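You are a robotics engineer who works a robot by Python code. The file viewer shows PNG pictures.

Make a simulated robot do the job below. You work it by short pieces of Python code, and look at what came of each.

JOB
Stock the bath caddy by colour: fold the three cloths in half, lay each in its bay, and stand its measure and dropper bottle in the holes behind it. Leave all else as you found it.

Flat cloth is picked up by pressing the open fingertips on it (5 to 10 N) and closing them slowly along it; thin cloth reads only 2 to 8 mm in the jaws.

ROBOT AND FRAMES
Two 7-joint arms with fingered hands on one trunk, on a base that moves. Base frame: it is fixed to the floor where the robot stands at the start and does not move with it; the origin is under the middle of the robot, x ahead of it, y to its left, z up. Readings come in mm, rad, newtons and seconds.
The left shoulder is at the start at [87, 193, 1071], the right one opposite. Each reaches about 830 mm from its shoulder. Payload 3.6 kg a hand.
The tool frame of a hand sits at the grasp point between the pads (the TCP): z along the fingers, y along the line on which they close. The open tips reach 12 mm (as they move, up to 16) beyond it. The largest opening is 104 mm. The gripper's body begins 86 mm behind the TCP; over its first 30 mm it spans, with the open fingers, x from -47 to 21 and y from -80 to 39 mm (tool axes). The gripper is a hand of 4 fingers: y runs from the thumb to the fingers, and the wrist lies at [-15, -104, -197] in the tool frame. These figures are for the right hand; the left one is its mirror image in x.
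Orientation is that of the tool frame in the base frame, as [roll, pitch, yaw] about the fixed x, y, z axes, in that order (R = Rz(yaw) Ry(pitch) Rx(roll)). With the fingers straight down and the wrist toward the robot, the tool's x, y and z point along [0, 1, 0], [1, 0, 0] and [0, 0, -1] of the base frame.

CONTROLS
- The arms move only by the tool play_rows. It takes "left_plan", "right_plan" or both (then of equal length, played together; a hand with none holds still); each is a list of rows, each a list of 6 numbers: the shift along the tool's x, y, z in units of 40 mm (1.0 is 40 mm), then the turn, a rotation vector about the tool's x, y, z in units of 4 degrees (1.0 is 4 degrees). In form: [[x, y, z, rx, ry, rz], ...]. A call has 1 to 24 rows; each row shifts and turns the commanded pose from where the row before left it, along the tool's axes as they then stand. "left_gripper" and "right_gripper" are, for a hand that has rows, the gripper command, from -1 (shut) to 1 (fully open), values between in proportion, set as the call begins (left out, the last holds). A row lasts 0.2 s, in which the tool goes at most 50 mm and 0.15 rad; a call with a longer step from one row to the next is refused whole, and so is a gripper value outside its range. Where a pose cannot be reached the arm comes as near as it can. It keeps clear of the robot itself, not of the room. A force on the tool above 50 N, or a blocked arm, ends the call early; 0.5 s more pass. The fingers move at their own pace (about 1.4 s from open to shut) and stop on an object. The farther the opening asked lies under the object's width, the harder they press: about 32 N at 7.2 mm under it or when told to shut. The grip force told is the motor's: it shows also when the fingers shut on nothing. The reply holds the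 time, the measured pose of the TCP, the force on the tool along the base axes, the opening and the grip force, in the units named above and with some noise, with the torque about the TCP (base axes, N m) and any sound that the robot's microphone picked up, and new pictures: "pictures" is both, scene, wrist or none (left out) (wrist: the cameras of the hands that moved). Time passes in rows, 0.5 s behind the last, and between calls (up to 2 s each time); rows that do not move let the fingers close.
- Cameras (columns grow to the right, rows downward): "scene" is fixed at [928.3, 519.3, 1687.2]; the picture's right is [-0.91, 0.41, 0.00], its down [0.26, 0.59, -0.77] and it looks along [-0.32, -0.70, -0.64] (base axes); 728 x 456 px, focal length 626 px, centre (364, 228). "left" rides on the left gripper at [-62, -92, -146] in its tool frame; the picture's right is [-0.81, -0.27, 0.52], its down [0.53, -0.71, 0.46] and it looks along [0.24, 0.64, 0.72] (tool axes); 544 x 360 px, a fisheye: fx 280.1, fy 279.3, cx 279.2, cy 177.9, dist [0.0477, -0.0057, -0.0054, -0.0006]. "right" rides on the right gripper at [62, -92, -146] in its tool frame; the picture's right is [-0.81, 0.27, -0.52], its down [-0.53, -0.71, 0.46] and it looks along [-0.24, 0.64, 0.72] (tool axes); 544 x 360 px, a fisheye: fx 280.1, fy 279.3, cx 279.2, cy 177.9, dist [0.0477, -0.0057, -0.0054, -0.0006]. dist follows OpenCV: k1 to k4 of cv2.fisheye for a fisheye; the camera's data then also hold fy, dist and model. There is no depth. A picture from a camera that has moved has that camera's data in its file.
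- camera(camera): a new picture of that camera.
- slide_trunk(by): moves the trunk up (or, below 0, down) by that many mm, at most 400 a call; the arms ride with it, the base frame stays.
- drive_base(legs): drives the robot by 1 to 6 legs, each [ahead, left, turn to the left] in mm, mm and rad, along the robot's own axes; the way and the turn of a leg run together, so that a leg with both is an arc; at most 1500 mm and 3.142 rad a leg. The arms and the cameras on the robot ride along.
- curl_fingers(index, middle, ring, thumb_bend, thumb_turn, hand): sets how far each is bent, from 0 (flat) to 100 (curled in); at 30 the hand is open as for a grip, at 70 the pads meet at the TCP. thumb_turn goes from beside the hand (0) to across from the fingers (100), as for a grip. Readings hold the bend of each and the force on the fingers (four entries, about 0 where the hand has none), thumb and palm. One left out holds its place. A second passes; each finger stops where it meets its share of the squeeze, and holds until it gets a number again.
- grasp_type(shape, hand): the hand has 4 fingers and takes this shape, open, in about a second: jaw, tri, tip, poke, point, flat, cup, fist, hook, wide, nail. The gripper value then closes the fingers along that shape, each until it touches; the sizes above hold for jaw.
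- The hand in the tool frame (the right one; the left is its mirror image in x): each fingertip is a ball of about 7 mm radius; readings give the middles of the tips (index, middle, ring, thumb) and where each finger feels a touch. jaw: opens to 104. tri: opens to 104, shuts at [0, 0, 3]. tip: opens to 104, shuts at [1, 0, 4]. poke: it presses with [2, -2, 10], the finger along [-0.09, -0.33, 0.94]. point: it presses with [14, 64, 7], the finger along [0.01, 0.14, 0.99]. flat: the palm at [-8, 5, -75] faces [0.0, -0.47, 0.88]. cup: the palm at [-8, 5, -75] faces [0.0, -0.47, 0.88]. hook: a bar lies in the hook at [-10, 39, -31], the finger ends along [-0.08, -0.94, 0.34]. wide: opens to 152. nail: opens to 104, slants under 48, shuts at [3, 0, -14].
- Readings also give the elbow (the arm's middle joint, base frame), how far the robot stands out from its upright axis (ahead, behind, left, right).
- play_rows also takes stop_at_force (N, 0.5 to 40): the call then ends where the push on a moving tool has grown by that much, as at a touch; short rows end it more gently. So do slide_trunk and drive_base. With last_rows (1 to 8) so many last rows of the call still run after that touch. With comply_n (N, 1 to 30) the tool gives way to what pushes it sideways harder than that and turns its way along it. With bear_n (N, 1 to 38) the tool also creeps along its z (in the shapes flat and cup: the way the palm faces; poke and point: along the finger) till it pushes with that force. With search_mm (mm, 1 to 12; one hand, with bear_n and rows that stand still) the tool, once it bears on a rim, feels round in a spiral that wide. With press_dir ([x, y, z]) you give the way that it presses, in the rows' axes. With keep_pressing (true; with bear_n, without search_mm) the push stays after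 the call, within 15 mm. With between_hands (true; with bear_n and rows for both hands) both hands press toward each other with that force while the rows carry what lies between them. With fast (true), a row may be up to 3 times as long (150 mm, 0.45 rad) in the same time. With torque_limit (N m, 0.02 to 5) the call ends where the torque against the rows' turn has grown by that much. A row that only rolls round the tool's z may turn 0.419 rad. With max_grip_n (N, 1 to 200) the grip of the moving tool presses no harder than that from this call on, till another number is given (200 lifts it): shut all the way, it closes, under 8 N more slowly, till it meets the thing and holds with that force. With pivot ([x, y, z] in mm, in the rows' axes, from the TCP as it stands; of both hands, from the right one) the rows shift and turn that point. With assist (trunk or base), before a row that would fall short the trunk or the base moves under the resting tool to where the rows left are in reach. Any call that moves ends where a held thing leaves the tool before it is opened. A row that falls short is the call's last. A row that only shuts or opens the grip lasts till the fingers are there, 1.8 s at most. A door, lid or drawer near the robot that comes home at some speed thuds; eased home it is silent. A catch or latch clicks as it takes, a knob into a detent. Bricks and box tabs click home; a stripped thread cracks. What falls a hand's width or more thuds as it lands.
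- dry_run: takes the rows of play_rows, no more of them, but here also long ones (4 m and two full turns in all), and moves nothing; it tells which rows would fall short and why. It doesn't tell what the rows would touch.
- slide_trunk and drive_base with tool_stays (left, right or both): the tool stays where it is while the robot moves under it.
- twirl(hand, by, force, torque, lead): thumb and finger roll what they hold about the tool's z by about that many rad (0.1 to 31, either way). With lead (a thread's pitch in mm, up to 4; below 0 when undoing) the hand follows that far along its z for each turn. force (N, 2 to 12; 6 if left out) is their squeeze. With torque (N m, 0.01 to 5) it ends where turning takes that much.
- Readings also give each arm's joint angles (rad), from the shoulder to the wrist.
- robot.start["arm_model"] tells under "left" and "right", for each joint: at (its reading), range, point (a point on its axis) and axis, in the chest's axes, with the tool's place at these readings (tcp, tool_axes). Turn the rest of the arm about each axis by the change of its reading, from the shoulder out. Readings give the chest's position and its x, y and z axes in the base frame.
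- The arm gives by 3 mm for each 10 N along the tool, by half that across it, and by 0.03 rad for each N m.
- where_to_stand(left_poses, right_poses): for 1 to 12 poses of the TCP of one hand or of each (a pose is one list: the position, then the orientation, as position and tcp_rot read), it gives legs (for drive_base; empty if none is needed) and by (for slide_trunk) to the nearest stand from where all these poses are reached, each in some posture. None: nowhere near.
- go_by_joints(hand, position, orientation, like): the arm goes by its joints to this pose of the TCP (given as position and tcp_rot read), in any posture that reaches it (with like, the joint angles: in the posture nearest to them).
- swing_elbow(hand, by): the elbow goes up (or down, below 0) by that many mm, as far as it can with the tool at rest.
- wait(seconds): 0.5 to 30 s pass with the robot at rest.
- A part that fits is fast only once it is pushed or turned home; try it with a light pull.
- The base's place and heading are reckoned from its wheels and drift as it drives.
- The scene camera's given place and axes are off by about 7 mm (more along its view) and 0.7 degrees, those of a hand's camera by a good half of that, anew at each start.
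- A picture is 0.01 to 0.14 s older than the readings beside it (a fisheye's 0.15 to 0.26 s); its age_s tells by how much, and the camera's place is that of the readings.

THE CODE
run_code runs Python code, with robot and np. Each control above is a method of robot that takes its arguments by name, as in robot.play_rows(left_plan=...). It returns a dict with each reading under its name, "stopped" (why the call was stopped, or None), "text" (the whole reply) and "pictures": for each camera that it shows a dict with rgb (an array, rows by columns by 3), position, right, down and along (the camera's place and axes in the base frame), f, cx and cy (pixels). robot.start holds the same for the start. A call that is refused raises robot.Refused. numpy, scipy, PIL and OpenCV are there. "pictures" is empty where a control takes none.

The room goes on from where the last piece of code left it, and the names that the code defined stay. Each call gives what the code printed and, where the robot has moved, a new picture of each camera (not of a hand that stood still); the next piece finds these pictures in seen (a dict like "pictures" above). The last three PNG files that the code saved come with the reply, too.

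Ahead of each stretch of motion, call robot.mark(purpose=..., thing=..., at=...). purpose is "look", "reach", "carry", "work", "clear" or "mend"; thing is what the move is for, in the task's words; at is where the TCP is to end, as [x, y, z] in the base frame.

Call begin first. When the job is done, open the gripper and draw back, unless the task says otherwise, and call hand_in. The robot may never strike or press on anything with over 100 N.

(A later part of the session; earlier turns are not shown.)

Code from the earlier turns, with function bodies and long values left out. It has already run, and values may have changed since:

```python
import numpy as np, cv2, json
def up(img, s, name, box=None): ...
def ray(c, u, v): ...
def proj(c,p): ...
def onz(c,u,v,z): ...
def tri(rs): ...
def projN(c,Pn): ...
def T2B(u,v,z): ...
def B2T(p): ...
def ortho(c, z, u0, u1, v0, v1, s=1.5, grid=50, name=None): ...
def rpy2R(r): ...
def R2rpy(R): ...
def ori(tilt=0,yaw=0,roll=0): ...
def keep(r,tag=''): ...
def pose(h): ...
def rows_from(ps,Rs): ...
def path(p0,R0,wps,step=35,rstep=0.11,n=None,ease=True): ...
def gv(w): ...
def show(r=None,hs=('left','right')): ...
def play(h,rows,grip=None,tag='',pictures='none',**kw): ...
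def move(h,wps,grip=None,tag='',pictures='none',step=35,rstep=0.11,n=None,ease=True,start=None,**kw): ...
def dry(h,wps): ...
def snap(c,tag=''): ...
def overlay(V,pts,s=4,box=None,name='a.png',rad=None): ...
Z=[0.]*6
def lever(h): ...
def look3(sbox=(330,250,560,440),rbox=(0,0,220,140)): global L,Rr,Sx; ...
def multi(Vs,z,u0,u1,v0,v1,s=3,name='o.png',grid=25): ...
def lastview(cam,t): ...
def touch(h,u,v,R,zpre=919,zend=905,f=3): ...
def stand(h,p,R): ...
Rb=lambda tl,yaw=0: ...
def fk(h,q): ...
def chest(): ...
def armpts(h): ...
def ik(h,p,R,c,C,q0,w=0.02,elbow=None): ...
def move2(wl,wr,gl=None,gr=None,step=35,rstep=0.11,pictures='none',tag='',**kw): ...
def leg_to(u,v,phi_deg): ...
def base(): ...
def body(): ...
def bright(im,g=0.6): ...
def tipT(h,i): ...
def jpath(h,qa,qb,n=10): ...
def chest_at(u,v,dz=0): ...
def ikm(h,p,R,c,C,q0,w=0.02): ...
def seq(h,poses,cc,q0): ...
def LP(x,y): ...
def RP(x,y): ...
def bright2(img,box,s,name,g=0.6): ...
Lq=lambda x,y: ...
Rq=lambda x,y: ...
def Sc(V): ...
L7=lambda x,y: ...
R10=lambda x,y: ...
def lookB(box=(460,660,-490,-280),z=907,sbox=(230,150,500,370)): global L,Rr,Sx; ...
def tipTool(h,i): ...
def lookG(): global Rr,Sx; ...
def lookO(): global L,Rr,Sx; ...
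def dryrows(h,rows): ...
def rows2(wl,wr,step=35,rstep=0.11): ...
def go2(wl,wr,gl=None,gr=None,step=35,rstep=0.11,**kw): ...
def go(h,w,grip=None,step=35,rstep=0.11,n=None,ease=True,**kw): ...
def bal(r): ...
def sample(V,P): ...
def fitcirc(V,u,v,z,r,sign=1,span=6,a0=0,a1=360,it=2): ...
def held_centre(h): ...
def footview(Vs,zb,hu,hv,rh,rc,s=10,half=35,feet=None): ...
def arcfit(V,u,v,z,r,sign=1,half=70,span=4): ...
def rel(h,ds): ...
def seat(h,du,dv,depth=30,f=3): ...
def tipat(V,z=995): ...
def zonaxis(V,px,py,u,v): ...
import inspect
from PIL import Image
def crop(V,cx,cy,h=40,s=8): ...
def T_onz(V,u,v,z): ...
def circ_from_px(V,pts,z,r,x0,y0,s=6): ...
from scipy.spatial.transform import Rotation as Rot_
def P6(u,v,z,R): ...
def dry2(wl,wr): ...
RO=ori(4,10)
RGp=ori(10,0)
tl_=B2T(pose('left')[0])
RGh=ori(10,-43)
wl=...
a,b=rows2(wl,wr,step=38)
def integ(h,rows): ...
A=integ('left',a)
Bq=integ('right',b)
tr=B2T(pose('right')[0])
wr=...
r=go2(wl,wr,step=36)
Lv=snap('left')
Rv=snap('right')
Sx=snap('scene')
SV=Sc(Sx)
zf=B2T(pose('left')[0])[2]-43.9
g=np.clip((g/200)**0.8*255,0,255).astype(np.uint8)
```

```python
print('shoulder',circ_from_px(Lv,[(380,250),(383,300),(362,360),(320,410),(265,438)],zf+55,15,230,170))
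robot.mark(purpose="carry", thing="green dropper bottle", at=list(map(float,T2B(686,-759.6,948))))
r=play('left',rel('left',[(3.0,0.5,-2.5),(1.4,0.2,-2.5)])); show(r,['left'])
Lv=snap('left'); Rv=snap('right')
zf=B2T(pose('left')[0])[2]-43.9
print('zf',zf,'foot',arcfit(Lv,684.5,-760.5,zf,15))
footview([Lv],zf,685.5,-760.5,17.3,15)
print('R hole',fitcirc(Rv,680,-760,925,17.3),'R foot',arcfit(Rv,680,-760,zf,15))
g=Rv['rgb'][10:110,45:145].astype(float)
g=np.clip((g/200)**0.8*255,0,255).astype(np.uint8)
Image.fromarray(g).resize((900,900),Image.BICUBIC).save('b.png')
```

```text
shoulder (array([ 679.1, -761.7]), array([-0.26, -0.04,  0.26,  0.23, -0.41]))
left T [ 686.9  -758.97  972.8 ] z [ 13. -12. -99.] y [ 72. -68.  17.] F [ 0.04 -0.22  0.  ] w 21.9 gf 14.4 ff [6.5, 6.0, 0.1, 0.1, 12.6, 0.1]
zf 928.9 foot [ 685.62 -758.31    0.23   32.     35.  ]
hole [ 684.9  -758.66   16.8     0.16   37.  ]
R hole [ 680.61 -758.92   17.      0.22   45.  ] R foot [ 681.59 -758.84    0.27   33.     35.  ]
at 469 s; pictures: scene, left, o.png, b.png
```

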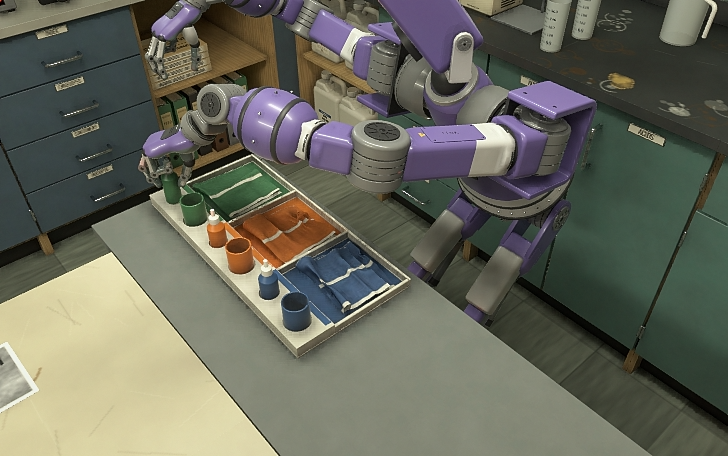

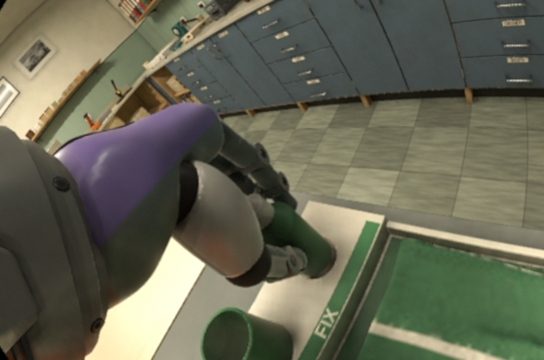

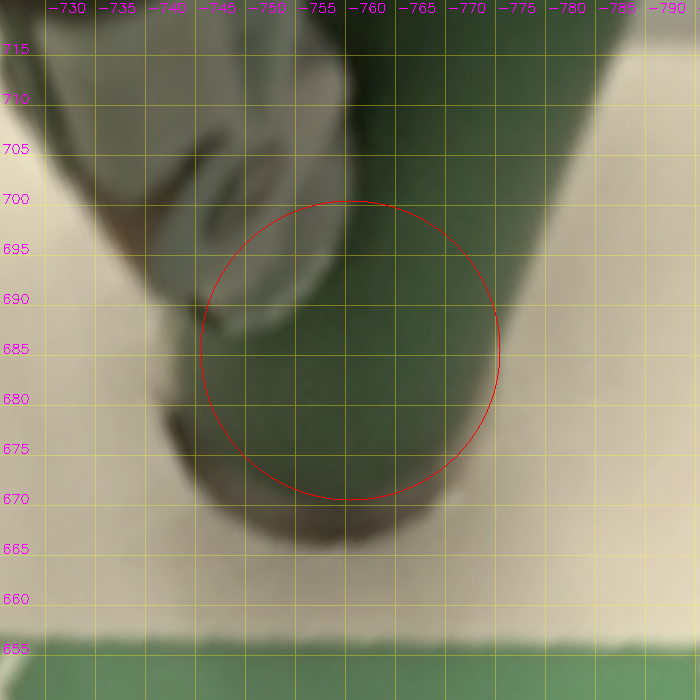

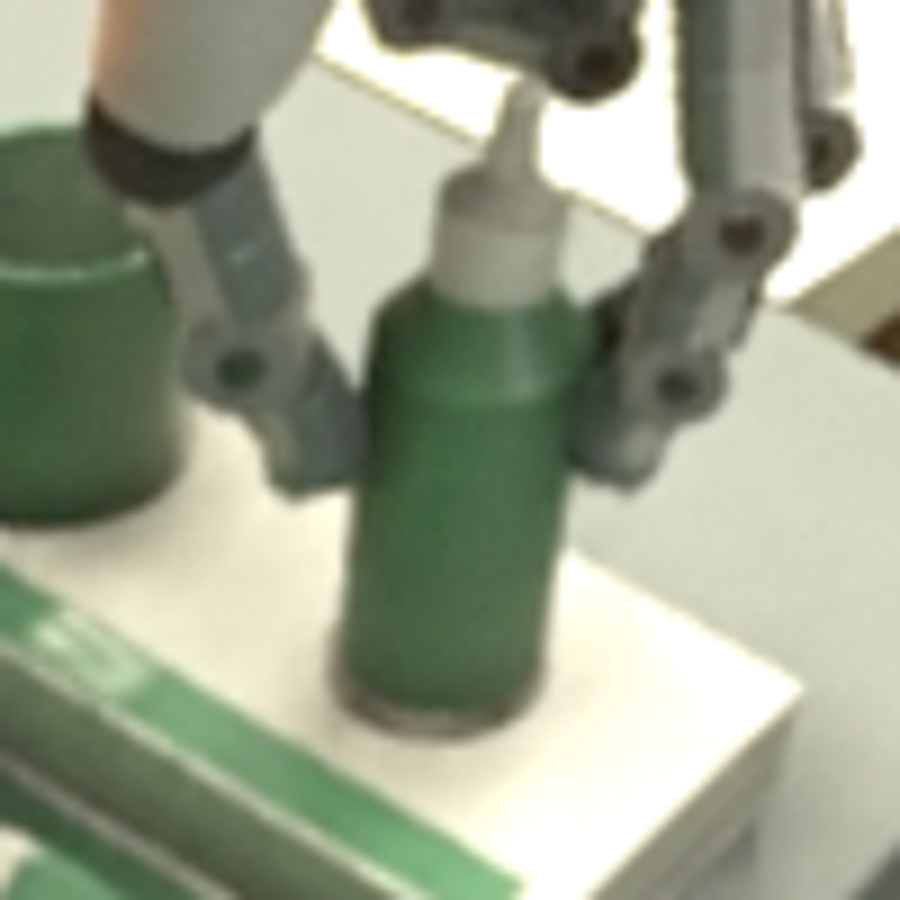

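```python
r=seat('left',-0.5,-0.2,depth=28)
```

```text
STOPPED: stopped in row 3 (left hand): the force on the tool changed by as much as was asked; the commanded pose now lies on the row's line, as far along as the tool got
left T [ 686.53 -758.44  972.4 ] z [ 13. -12. -99.] y [ 72. -68.  17.] F [0.18 0.26 1.1 ] w 22.8 gf 14.4 ff [8.2, 7.0, 0.0, 0.0, 13.7, 0.1]
at 470 s; pictures: scene
```

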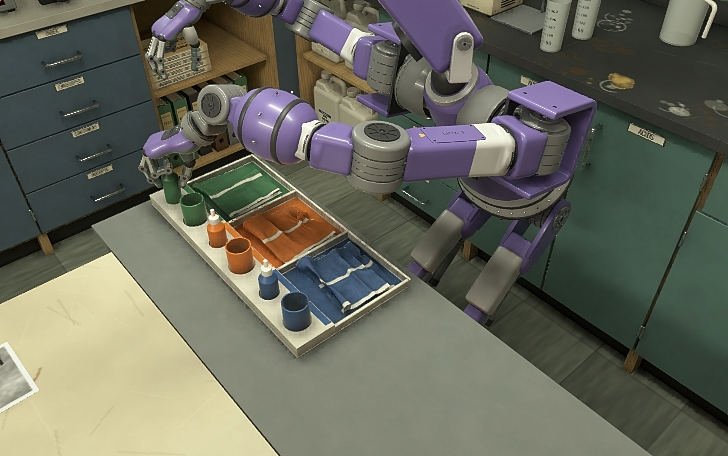

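```python
Lv=snap('left'); Rv=snap('right')
print('L foot',arcfit(Lv,687,-759,925,15,span=3))
footview([Lv],925,685.5,-759,17.3,15)
print('R hole',fitcirc(Rv,680,-760,925,17.3),'R foot',arcfit(Rv,683,-758,925,15,span=3))
g=Lv['rgb'][170:320,230:380].astype(float)
g=np.clip((g/150)**0.8*255,0,255).astype(np.uint8)
Image.fromarray(g).resize((900,900),Image.BICUBIC).save('a.png')
g=Rv['rgb'][50:110,65:125].astype(float)
g=np.clip((g/200)**0.8*255,0,255).astype(np.uint8)
Image.fromarray(g).resize((900,900),Image.BICUBIC).save('b.png')
print(B2T(Lv['position']),B2T(Rv['position']))
```

```text
L foot [ 687.09 -759.29    0.24   34.     35.  ]
hole [ 684.34 -759.62   17.44    0.16   41.  ]
R hole [ 680.71 -758.55   17.2     0.19   46.  ] R foot [ 684.55 -757.24    0.19   33.     35.  ]
[ 558.85 -725.07 1100.7 ] [ 425.49 -925.64 1199.1 ]
at 470 s; pictures: o.png, a.png, b.png
```

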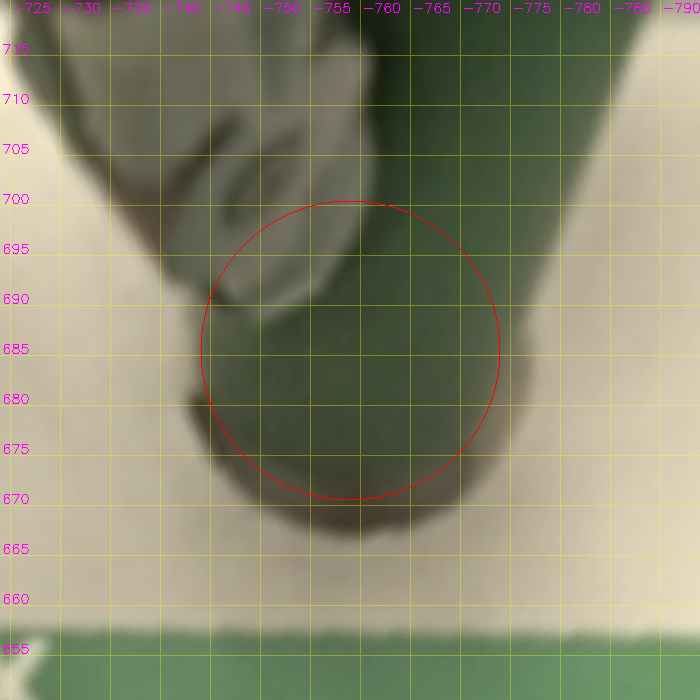

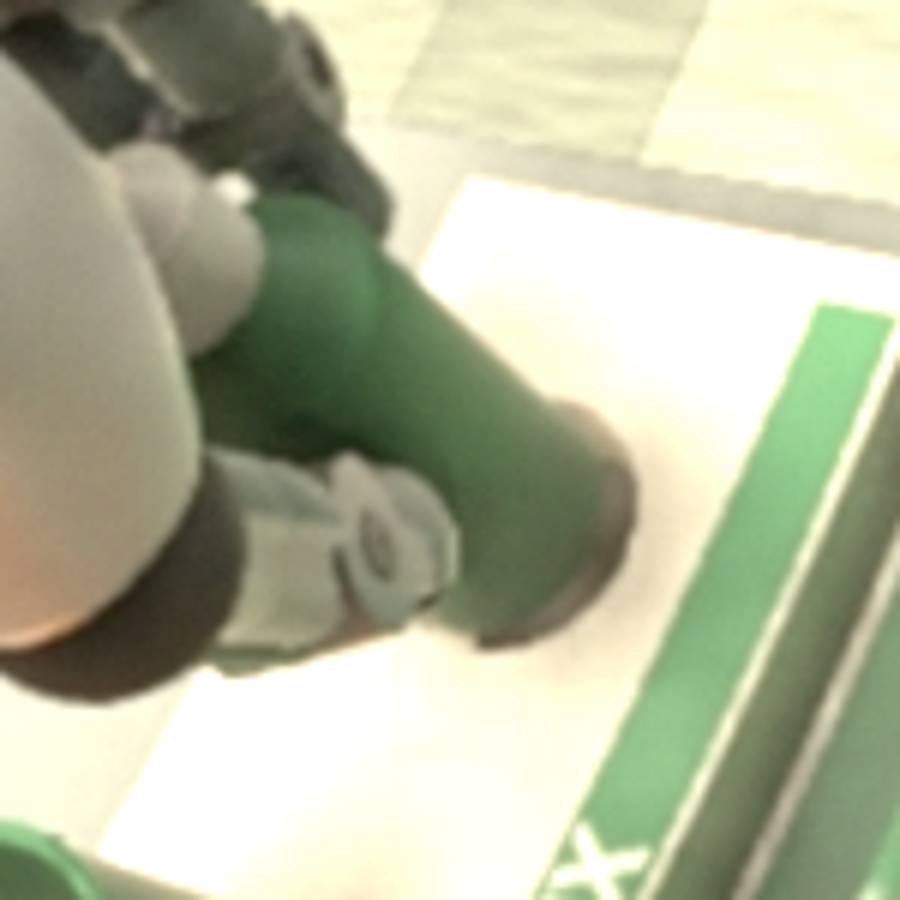

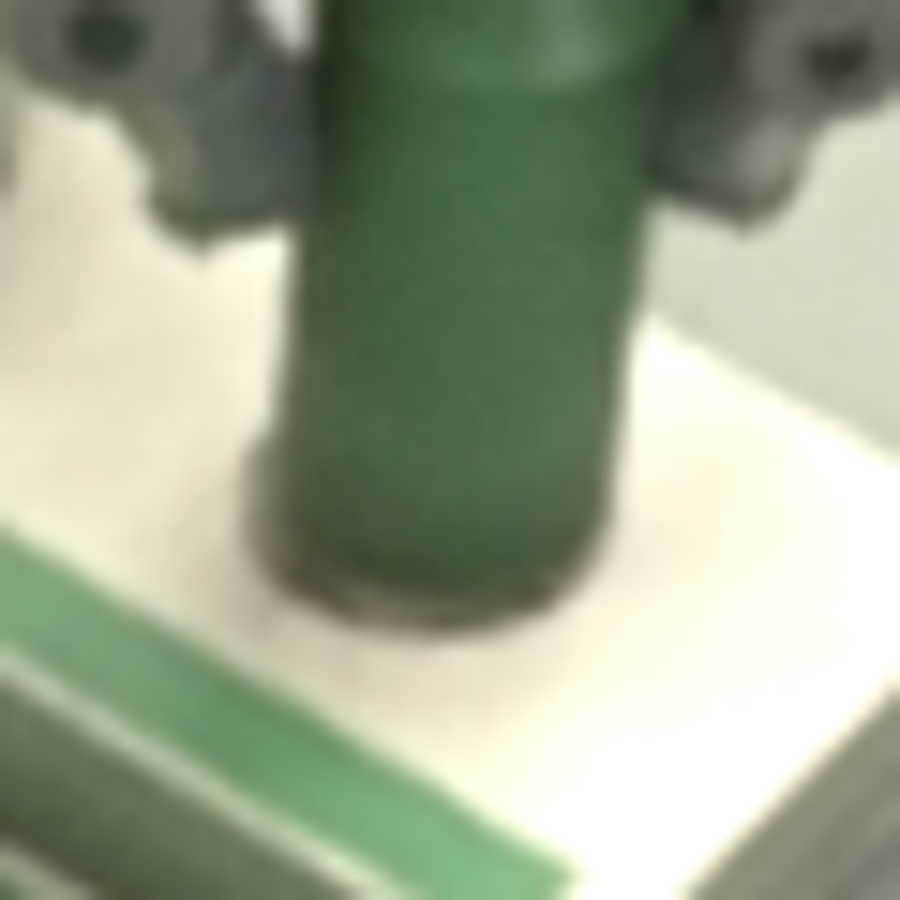

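```python
rows=rel('left',[(-1.2,-0.3,1.0),(-1.8,-0.4,0.2),(0,0,-1.2)]+[(0,0,-4)]*6)
r=play('left',rows,stop_at_force=3); show(r,['left'])
```

```text
STOPPED: stopped in row 9 (left hand): the force on the tool changed by as much as was asked; the commanded pose now lies on the row's line, as far along as the tool got
left T [ 685.06 -759.88  950.8 ] z [ 13. -12. -99.] y [ 72. -68.  17.] F [-0.33  0.31  1.2 ] w 22.6 gf 14.0 ff [7.5, 7.0, 0.0, 0.1, 13.2, 0.0]
at 473 s; pictures: scene, left
```

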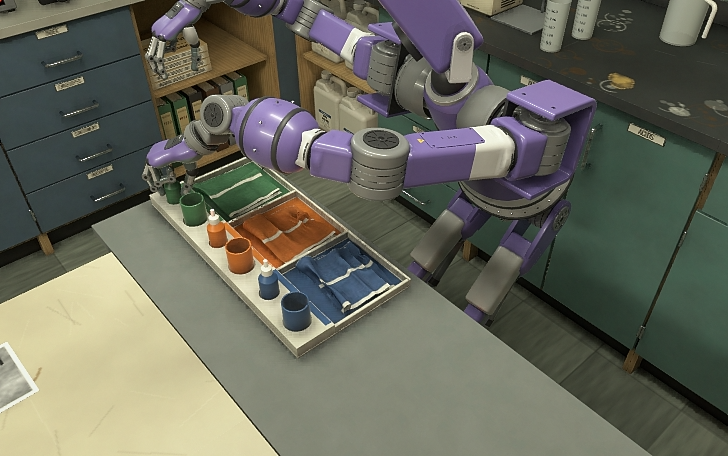

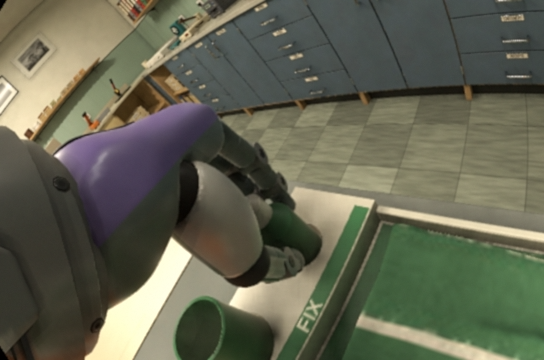

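```python
t=B2T(pose('left')[0])
Pend=T2B(590,-190,1110); Rend=ori(10,-40)
robot.mark(purpose="clear", thing="green dropper bottle", at=list(map(float,Pend)))
r=play('left',[Z],grip=gv(58),max_grip_n=200); show(r,['left'])
t=B2T(pose('left')[0])
r=go('left',[(T2B(t[0],t[1],1000),RGh),(T2B(t[0]+3,t[1]+15,1030),RGh)],step=25); show(r,['left'])
wl=[(T2B(690,-640,1062),ori(11,-42)),(T2B(660,-430,1095),ori(12,-40)),(Pend,Rend)]
a=path(*pose('left'),wl,42,0.11,None,True); b=[Z]*len(a)
d=robot.dry_run(left_plan=a,right_plan=b)['text']; print(len(a),d[:200])
if d.startswith('every'):
    r=keep(robot.play_rows(left_plan=a,right_plan=b,left_gripper=1,right_gripper=1)); show(r,['left','right'])
```

```text
left T [ 685.13 -760.01  950.4 ] z [ 13. -12. -99.] y [ 72. -68.  17.] F [0.01 0.73 0.1 ] w 58.0 gf 0.2 ff [0.1, 0.0, 0.0, 0.1, 0.0, 0.0]
left T [ 687.83 -743.6  1032.5 ] z [ 13. -12. -99.] y [ 72. -67.  17.] F [ 0.72 -0.74 -0.4 ] w 58.5 gf 0.2 ff [0.1, 0.1, 0.1, 0.0, 0.0, 0.0]
16 every row is in reach
left fingertips at the last pose, as now bent (base frame): [[649.0, -36.0, 1110.0], [657.0, -20.0, 1110.0], [615.0, 16.0, 1161.0], [587.0, 0.0, 1098.0]]
right fingertips at the 
left T [ 589.44 -188.76 1111.2 ] z [ 14. -11. -98.] y [ 75. -63.  18.] F [-0.11 -0.38  0.1 ] w 97.3 gf 0.1 ff [0.0, 0.1, 0.0, 0.0, 0.1, 0.0]
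right T [ 522.92 -997.15 1060.8 ] z [   8.   -1. -100.] y [99. -8.  8.] F [0.81 0.28 0.  ] w 95.3 gf 0.0 ff [0.0, 0.1, 0.0, 0.0, 0.0, 0.1]
at 480 s; pictures: scene, right, left
```

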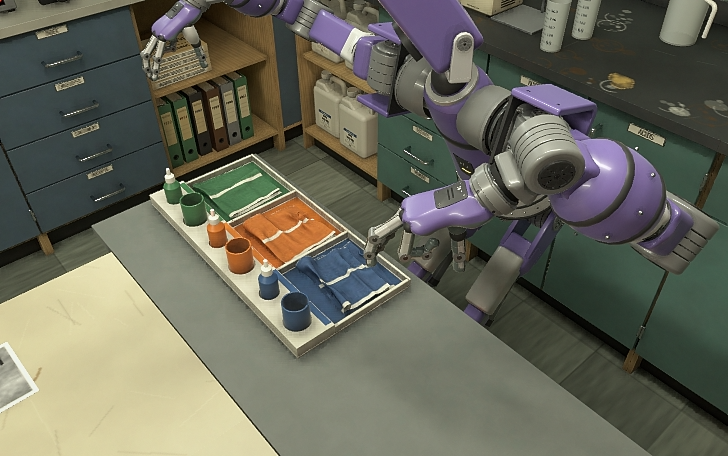

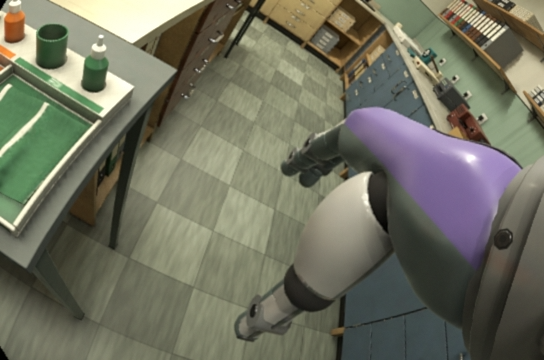

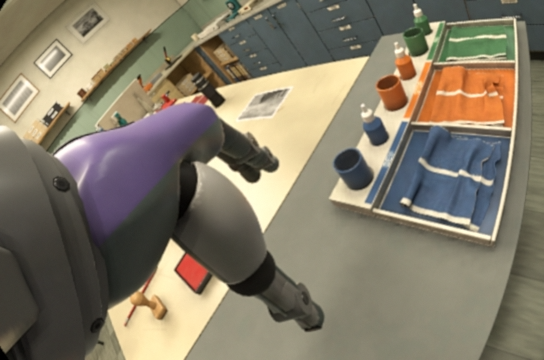

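```python
def avg(cam,n=5):
    Vs=[snap(cam) for _ in range(n)]
    V=dict(Vs[-1]); V['rgb']=np.mean([v['rgb'].astype(float) for v in Vs],0).astype(np.uint8); return V
Lv=avg('left'); Sx=avg('scene')
Image.fromarray(Lv['rgb'][0:260,315:544]).resize((1145,1300),Image.BICUBIC).save('a.png')
Image.fromarray(Sx['rgb'][140:370,135:425]).resize((1305,1035),Image.BICUBIC).save('b.png')
S0=robot.start['pictures']['scene']['rgb']
Image.fromarray(np.vstack([S0,Sx['rgb']])).resize((1092,1368),Image.BICUBIC).save('c.png')
```

```text
at 483 s; pictures: a.png, b.png, c.png
```

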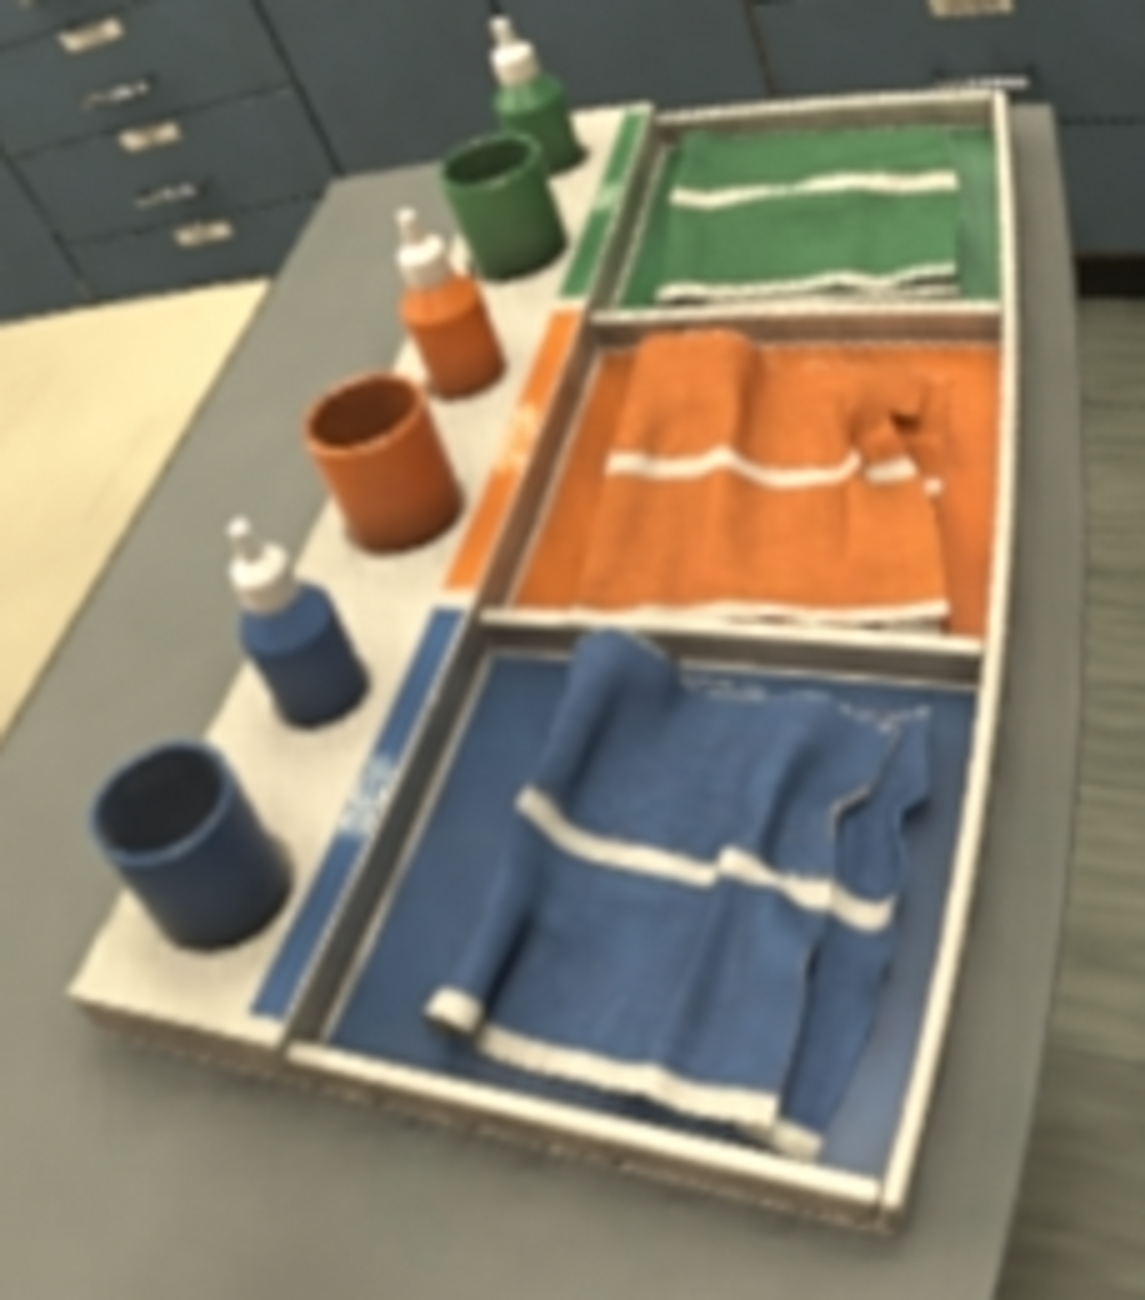

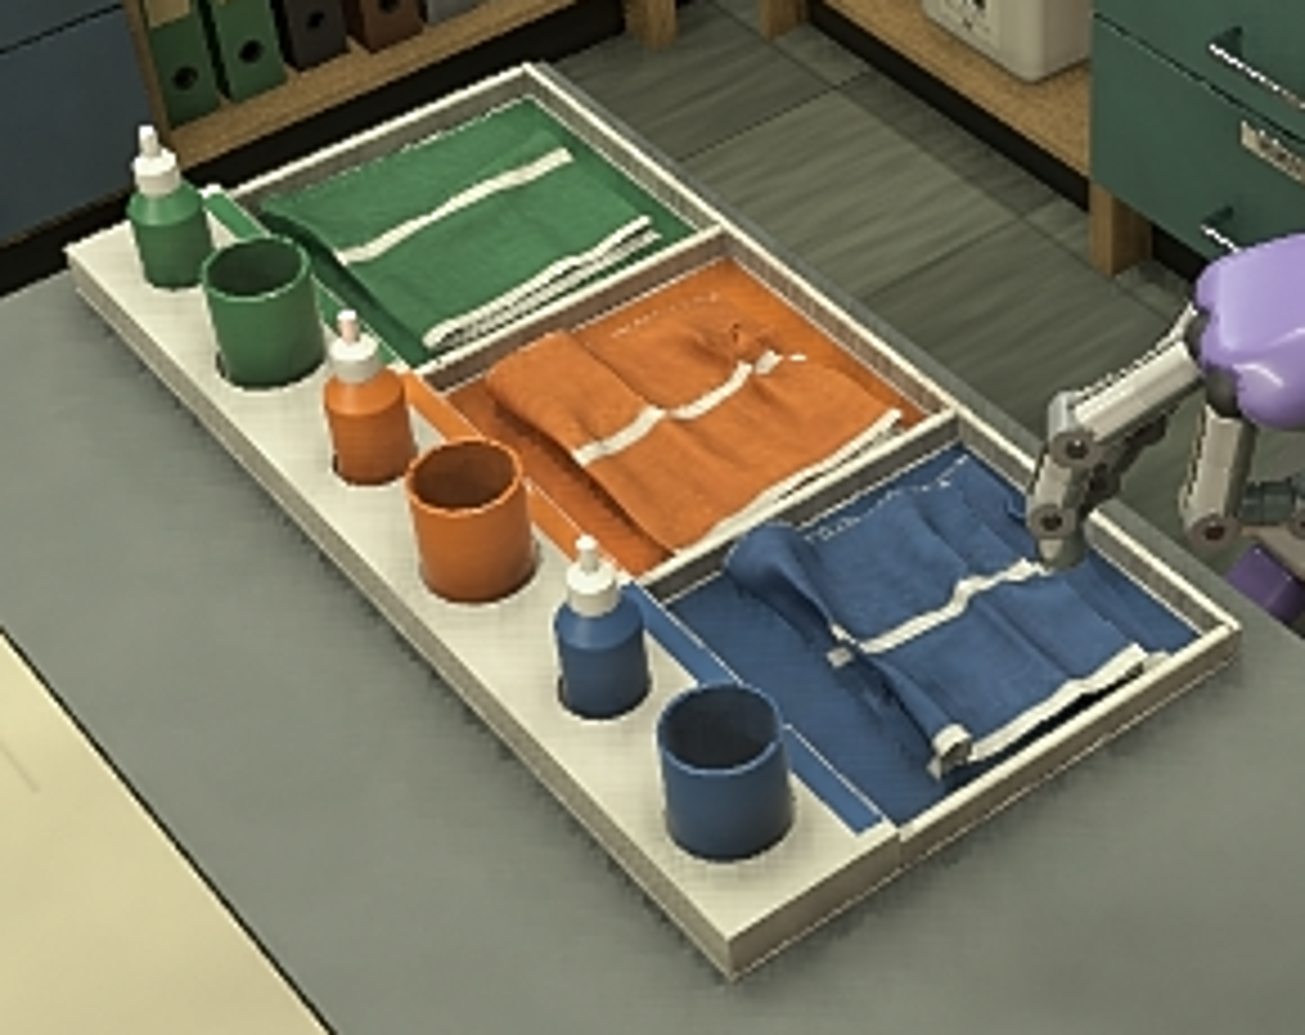

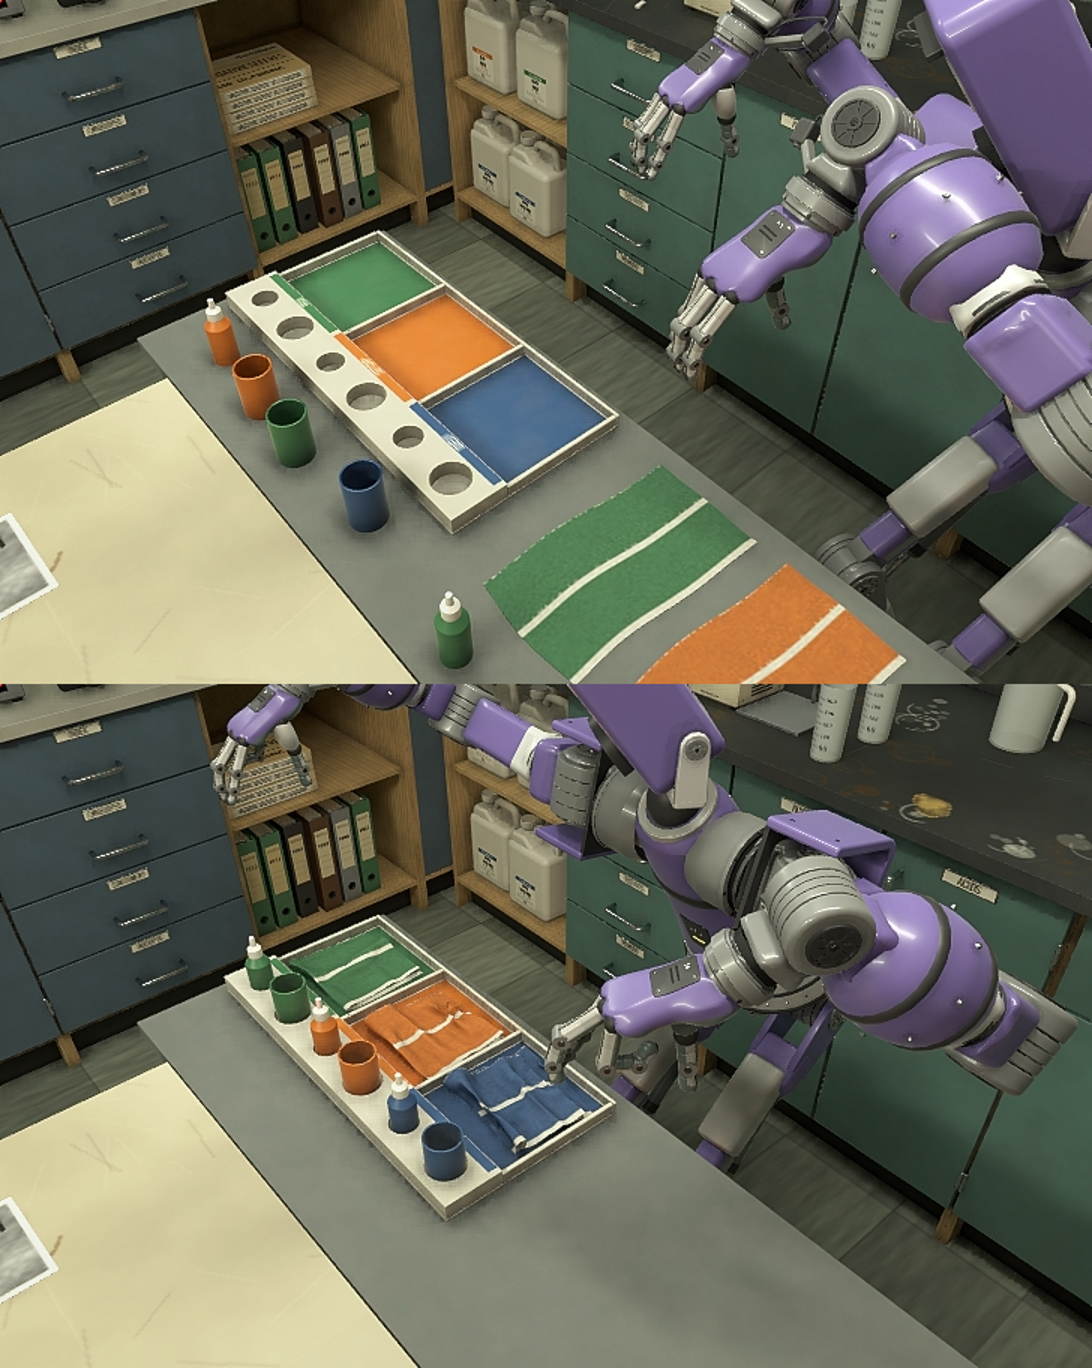

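```python
SV=Sc(Sx)
def LP_(a,b): return (315+(a+.5)/5-.5,(b+.5)/5-.5)
def SP_(a,b): return (135+(a+.5)/4.5-.5,140+(b+.5)/4.5-.5)
def T3(l,s):
    o=tri([ray(Lv,*LP_(*l)),ray(SV,*SP_(*s))])
    p=o[0] if isinstance(o,tuple) else o
    return np.round(B2T(p),1), (np.round(o[1],1) if isinstance(o,tuple) else None)
pts={'caddy near-left corner top':((893,1205),(1235,625)),
'divider b/o near':((985,650),(950,415)),
'divider b/o far':((480,618),(643,578)),
'blue bulge top':((612,640),(770,530)),
'blue fold left end top':((450,998),(955,735)),
'blue mid stripe at fold':((528,795),(838,633)),
'blue top corner L':((775,1112),(1142,652)),
'blue bottom corner L':((818,1145),(1165,657)),
'blue stripe ridge':((730,858),(965,583)),
'orange stripe ridge':((722,455),(655,412)),
'orange corner top':((945,607),(897,413)),
'green top corner':((953,268),(648,220)),
'green bottle tip':((500,22),(148,132)),'orange bottle tip':((405,213),(347,317)),'blue bottle tip':((238,523),(585,543))}
for k,(l,s) in pts.items(): print('%-28s'%k,*T3(l,s))
```

```text
caddy near-left corner top   [ 482.7 -298.9  922.8] [0.3 0.3]
divider b/o near             [ 484.5 -467.8  920.4] [0.7 0.7]
divider b/o far              [ 642.  -464.6  926.2] [1.2 1.2]
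blue bulge top               [ 592.2 -448.9  933.8] [0.1 0.1]
blue fold left end top       [ 603.7 -323.5  928. ] [2. 2.]
blue mid stripe at fold      [ 603.8 -391.8  928.5] [1. 1.]
blue top corner L            [ 516.  -316.4  917.8] [1.3 1.3]
blue bottom corner L         [ 505.  -314.8  908.8] [1.1 1.1]
blue stripe ridge            [ 544.9 -385.9  920.8] [0.2 0.2]
orange stripe ridge          [ 577.6 -549.5  921.1] [0.9 0.9]
orange corner top            [ 498.  -486.8  916.9] [0.6 0.6]
green top corner             [ 501.3 -663.9  919. ] [2.1 2.1]
green bottle tip             [ 683.7 -761.1  999.9] [1.7 1.7]
orange bottle tip            [ 683.7 -596.5  999.7] [0.2 0.2]
blue bottle tip              [ 685.8 -428.2  999.6] [0.8 0.8]
at 483 s; pictures: none, as the robot has not moved
```

```python
S0V=dict(robot.start['pictures']['scene']); S0c=Sc(dict(Sx,rgb=S0))
c=[B2T(onz(S0c,a/1.5,b/1.5,902)) for a,b in [(662,465),(756,543),(484,582)]]
print(np.round(c),np.linalg.norm(c[0]-c[1]),np.linalg.norm(c[0]-c[2]))
pts={'green fold R':((680,133),(265,207)),'green fold mid stripe':((673,197),(340,258)),'green fold L':((660,293),(427,338)),
'green mid stripe near':((955,180),(570,155)),'green lower corner L':((953,292),(658,238)),
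'orange fold R':((648,337),(490,372)),'orange bulge R':((735,333),(560,335)),'orange mid stripe fold':((608,463),(575,457)),
'blue fold R':((578,650),(727,560))}
for k,(l,s) in pts.items(): print('%-28s'%k,*T3(l,s))
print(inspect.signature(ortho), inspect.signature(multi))
```

```text
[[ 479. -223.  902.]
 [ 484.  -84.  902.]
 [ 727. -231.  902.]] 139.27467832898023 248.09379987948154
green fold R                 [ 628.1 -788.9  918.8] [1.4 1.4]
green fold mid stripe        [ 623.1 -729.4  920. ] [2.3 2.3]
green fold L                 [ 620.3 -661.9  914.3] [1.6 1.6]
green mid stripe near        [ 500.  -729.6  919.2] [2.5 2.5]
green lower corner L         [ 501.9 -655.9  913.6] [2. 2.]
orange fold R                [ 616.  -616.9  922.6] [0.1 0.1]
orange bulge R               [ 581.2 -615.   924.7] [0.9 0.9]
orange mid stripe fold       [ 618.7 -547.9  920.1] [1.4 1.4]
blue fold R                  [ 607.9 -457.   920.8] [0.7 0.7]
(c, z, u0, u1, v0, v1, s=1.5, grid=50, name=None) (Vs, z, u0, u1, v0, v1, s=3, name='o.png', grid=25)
at 483 s; pictures: none, as the robot has not moved
```

```python
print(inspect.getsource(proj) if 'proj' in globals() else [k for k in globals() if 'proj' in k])
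def cropT(V,u,v,z,h=70,s=3):
    x,y=proj(V,T2B(u,v,z))[:2]
    x=int(round(float(x))); y=int(round(float(y)))
    im=Image.fromarray(V['rgb']).crop((x-h,y-h,x+h,y+h)).resize((2*h*s,2*h*s),Image.BICUBIC)
    a=np.clip((np.array(im)/200.)**0.75*255,0,255).astype(np.uint8)
    return Image.fromarray(a)
L=[('right',327),('left',327),('left',320),('right',320),('right',392),('right',403),('left',409),('right',436),('right',442)]
sheet=Image.new('RGB',(1260,1260))
for i,(c,t) in enumerate(L):
    V=lastview(c,t); print(c,t,np.round(B2T(V['position'])))
    sheet.paste(cropT(V,585,-390,915),((i%3)*420,(i//3)*420))
sheet.save('a.png')
```

```text
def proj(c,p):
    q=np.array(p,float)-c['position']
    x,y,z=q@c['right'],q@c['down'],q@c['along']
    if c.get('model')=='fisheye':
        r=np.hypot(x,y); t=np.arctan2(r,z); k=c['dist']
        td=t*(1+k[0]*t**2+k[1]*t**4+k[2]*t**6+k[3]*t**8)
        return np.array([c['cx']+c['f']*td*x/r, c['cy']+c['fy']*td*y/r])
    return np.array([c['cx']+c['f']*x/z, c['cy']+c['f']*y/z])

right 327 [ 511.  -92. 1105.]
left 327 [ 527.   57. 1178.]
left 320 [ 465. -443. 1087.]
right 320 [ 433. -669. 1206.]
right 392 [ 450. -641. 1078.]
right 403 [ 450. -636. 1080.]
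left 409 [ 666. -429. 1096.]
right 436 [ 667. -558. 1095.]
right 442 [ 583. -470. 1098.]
at 483 s; pictures: a.png
```

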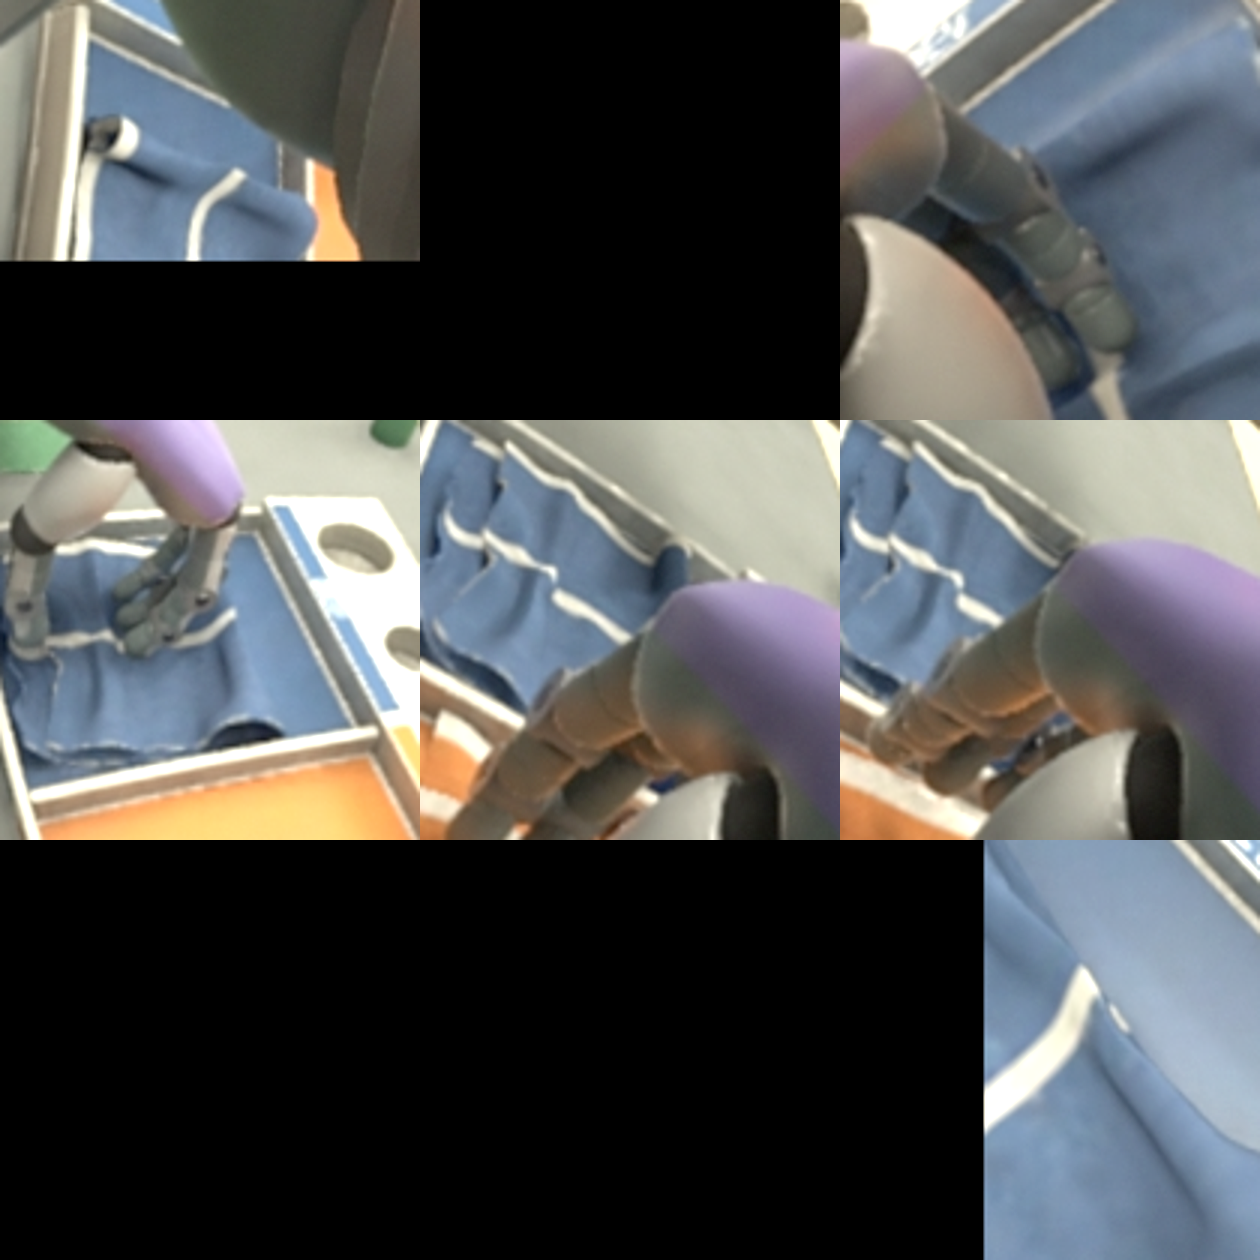

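```python
from PIL import ImageDraw
def vplane(V,v0,u0,u1,z0,z1,s=6):
    U,Zz=np.meshgrid(np.arange(u0,u1,1/s),np.arange(z1,z0,-1/s))
    o=T2B(0,v0,0); eu=T2B(1,v0,0)-o
    P=o+U[...,None]*eu+Zz[...,None]*np.array([0,0,1.])
    q=P-np.array(V['position']); x,y,z=q@np.array(V['right']),q@np.array(V['down']),q@np.array(V['along'])
    if V.get('model')=='fisheye':
        r=np.hypot(x,y); t=np.arctan2(r,z); k=V['dist']; td=t*(1+k[0]*t**2+k[1]*t**4+k[2]*t**6+k[3]*t**8)
        px,py=V['cx']+V['f']*td*x/r,V['cy']+V['fy']*td*y/r
    else: px,py=V['cx']+V['f']*x/z,V['cy']+V['f']*y/z
    import cv2
    a=cv2.remap(V['rgb'],px.astype(np.float32),py.astype(np.float32),cv2.INTER_CUBIC)
    a=np.clip((a/200.)**0.75*255,0,255).astype(np.uint8)
    im=Image.fromarray(a); d=ImageDraw.Draw(im)
    for z_ in range(z0,z1,10): d.line([(0,(z1-z_)*s),(im.width,(z1-z_)*s)],fill=(255,255,0),width=1); d.text((2,(z1-z_)*s-11),str(z_),fill=(255,0,255))
    for u_ in range(u0,u1,20): d.line([((u_-u0)*s,0),((u_-u0)*s,im.height)],fill=(255,255,0),width=1); d.text(((u_-u0)*s+2,2),str(u_),fill=(255,0,255))
    return im
ims=[vplane(lastview('right',320),-457,480,660,890,950),vplane(Lv,-455,480,660,890,950),vplane(SV,-455,480,660,890,950),vplane(SV,-318,480,660,890,950)]
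sheet=Image.new('RGB',(1080,1440))
for i,im in enumerate(ims): sheet.paste(im,(0,360*i))
sheet.save('a.png')
multi([Lv,SV],913,470,660,-480,-290,s=3.5)
```

```text
at 483 s; pictures: a.png, o.png
```

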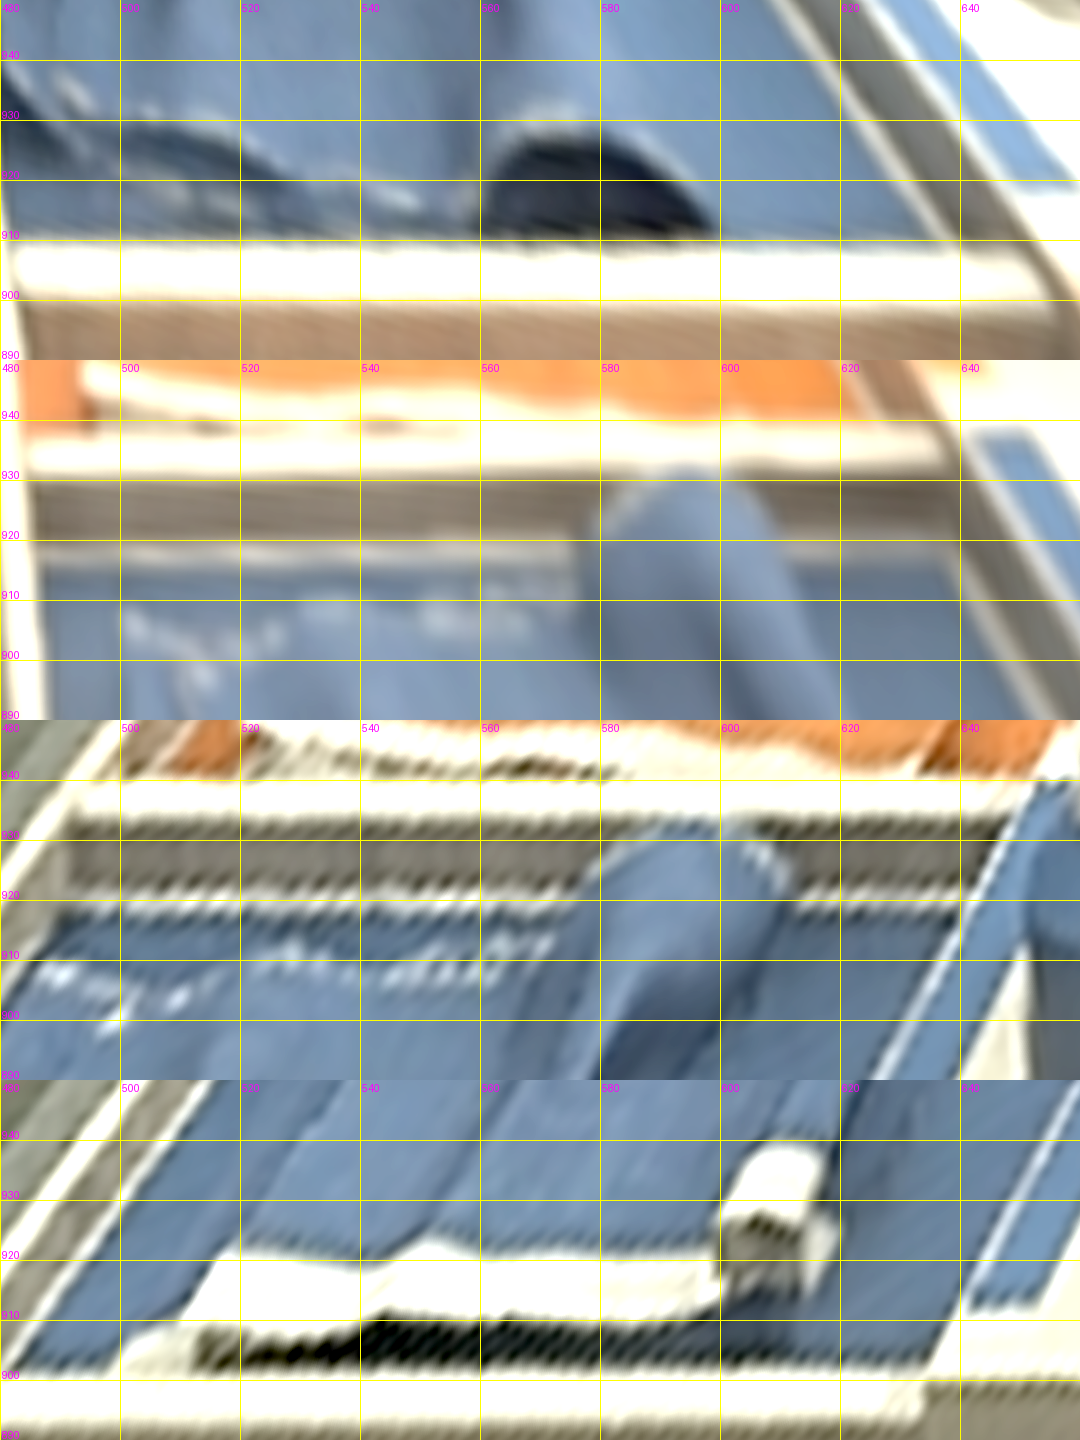

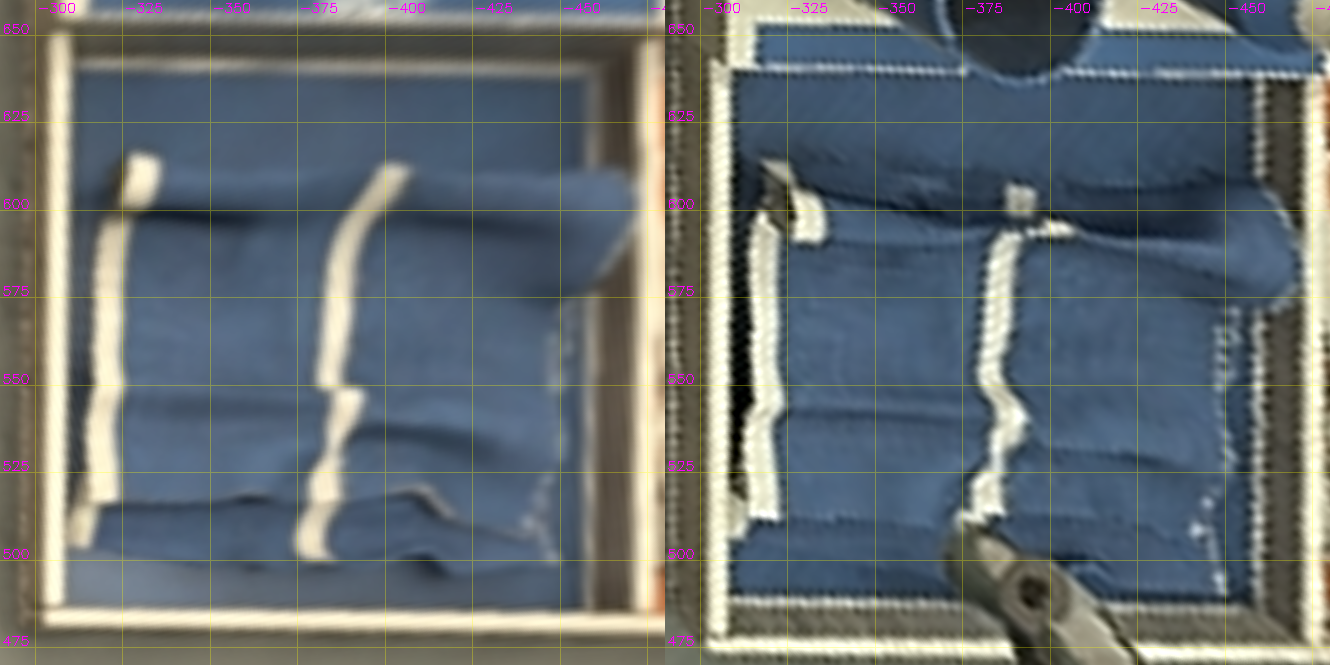

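Request:
hand_in()

```text
Handed in.
```

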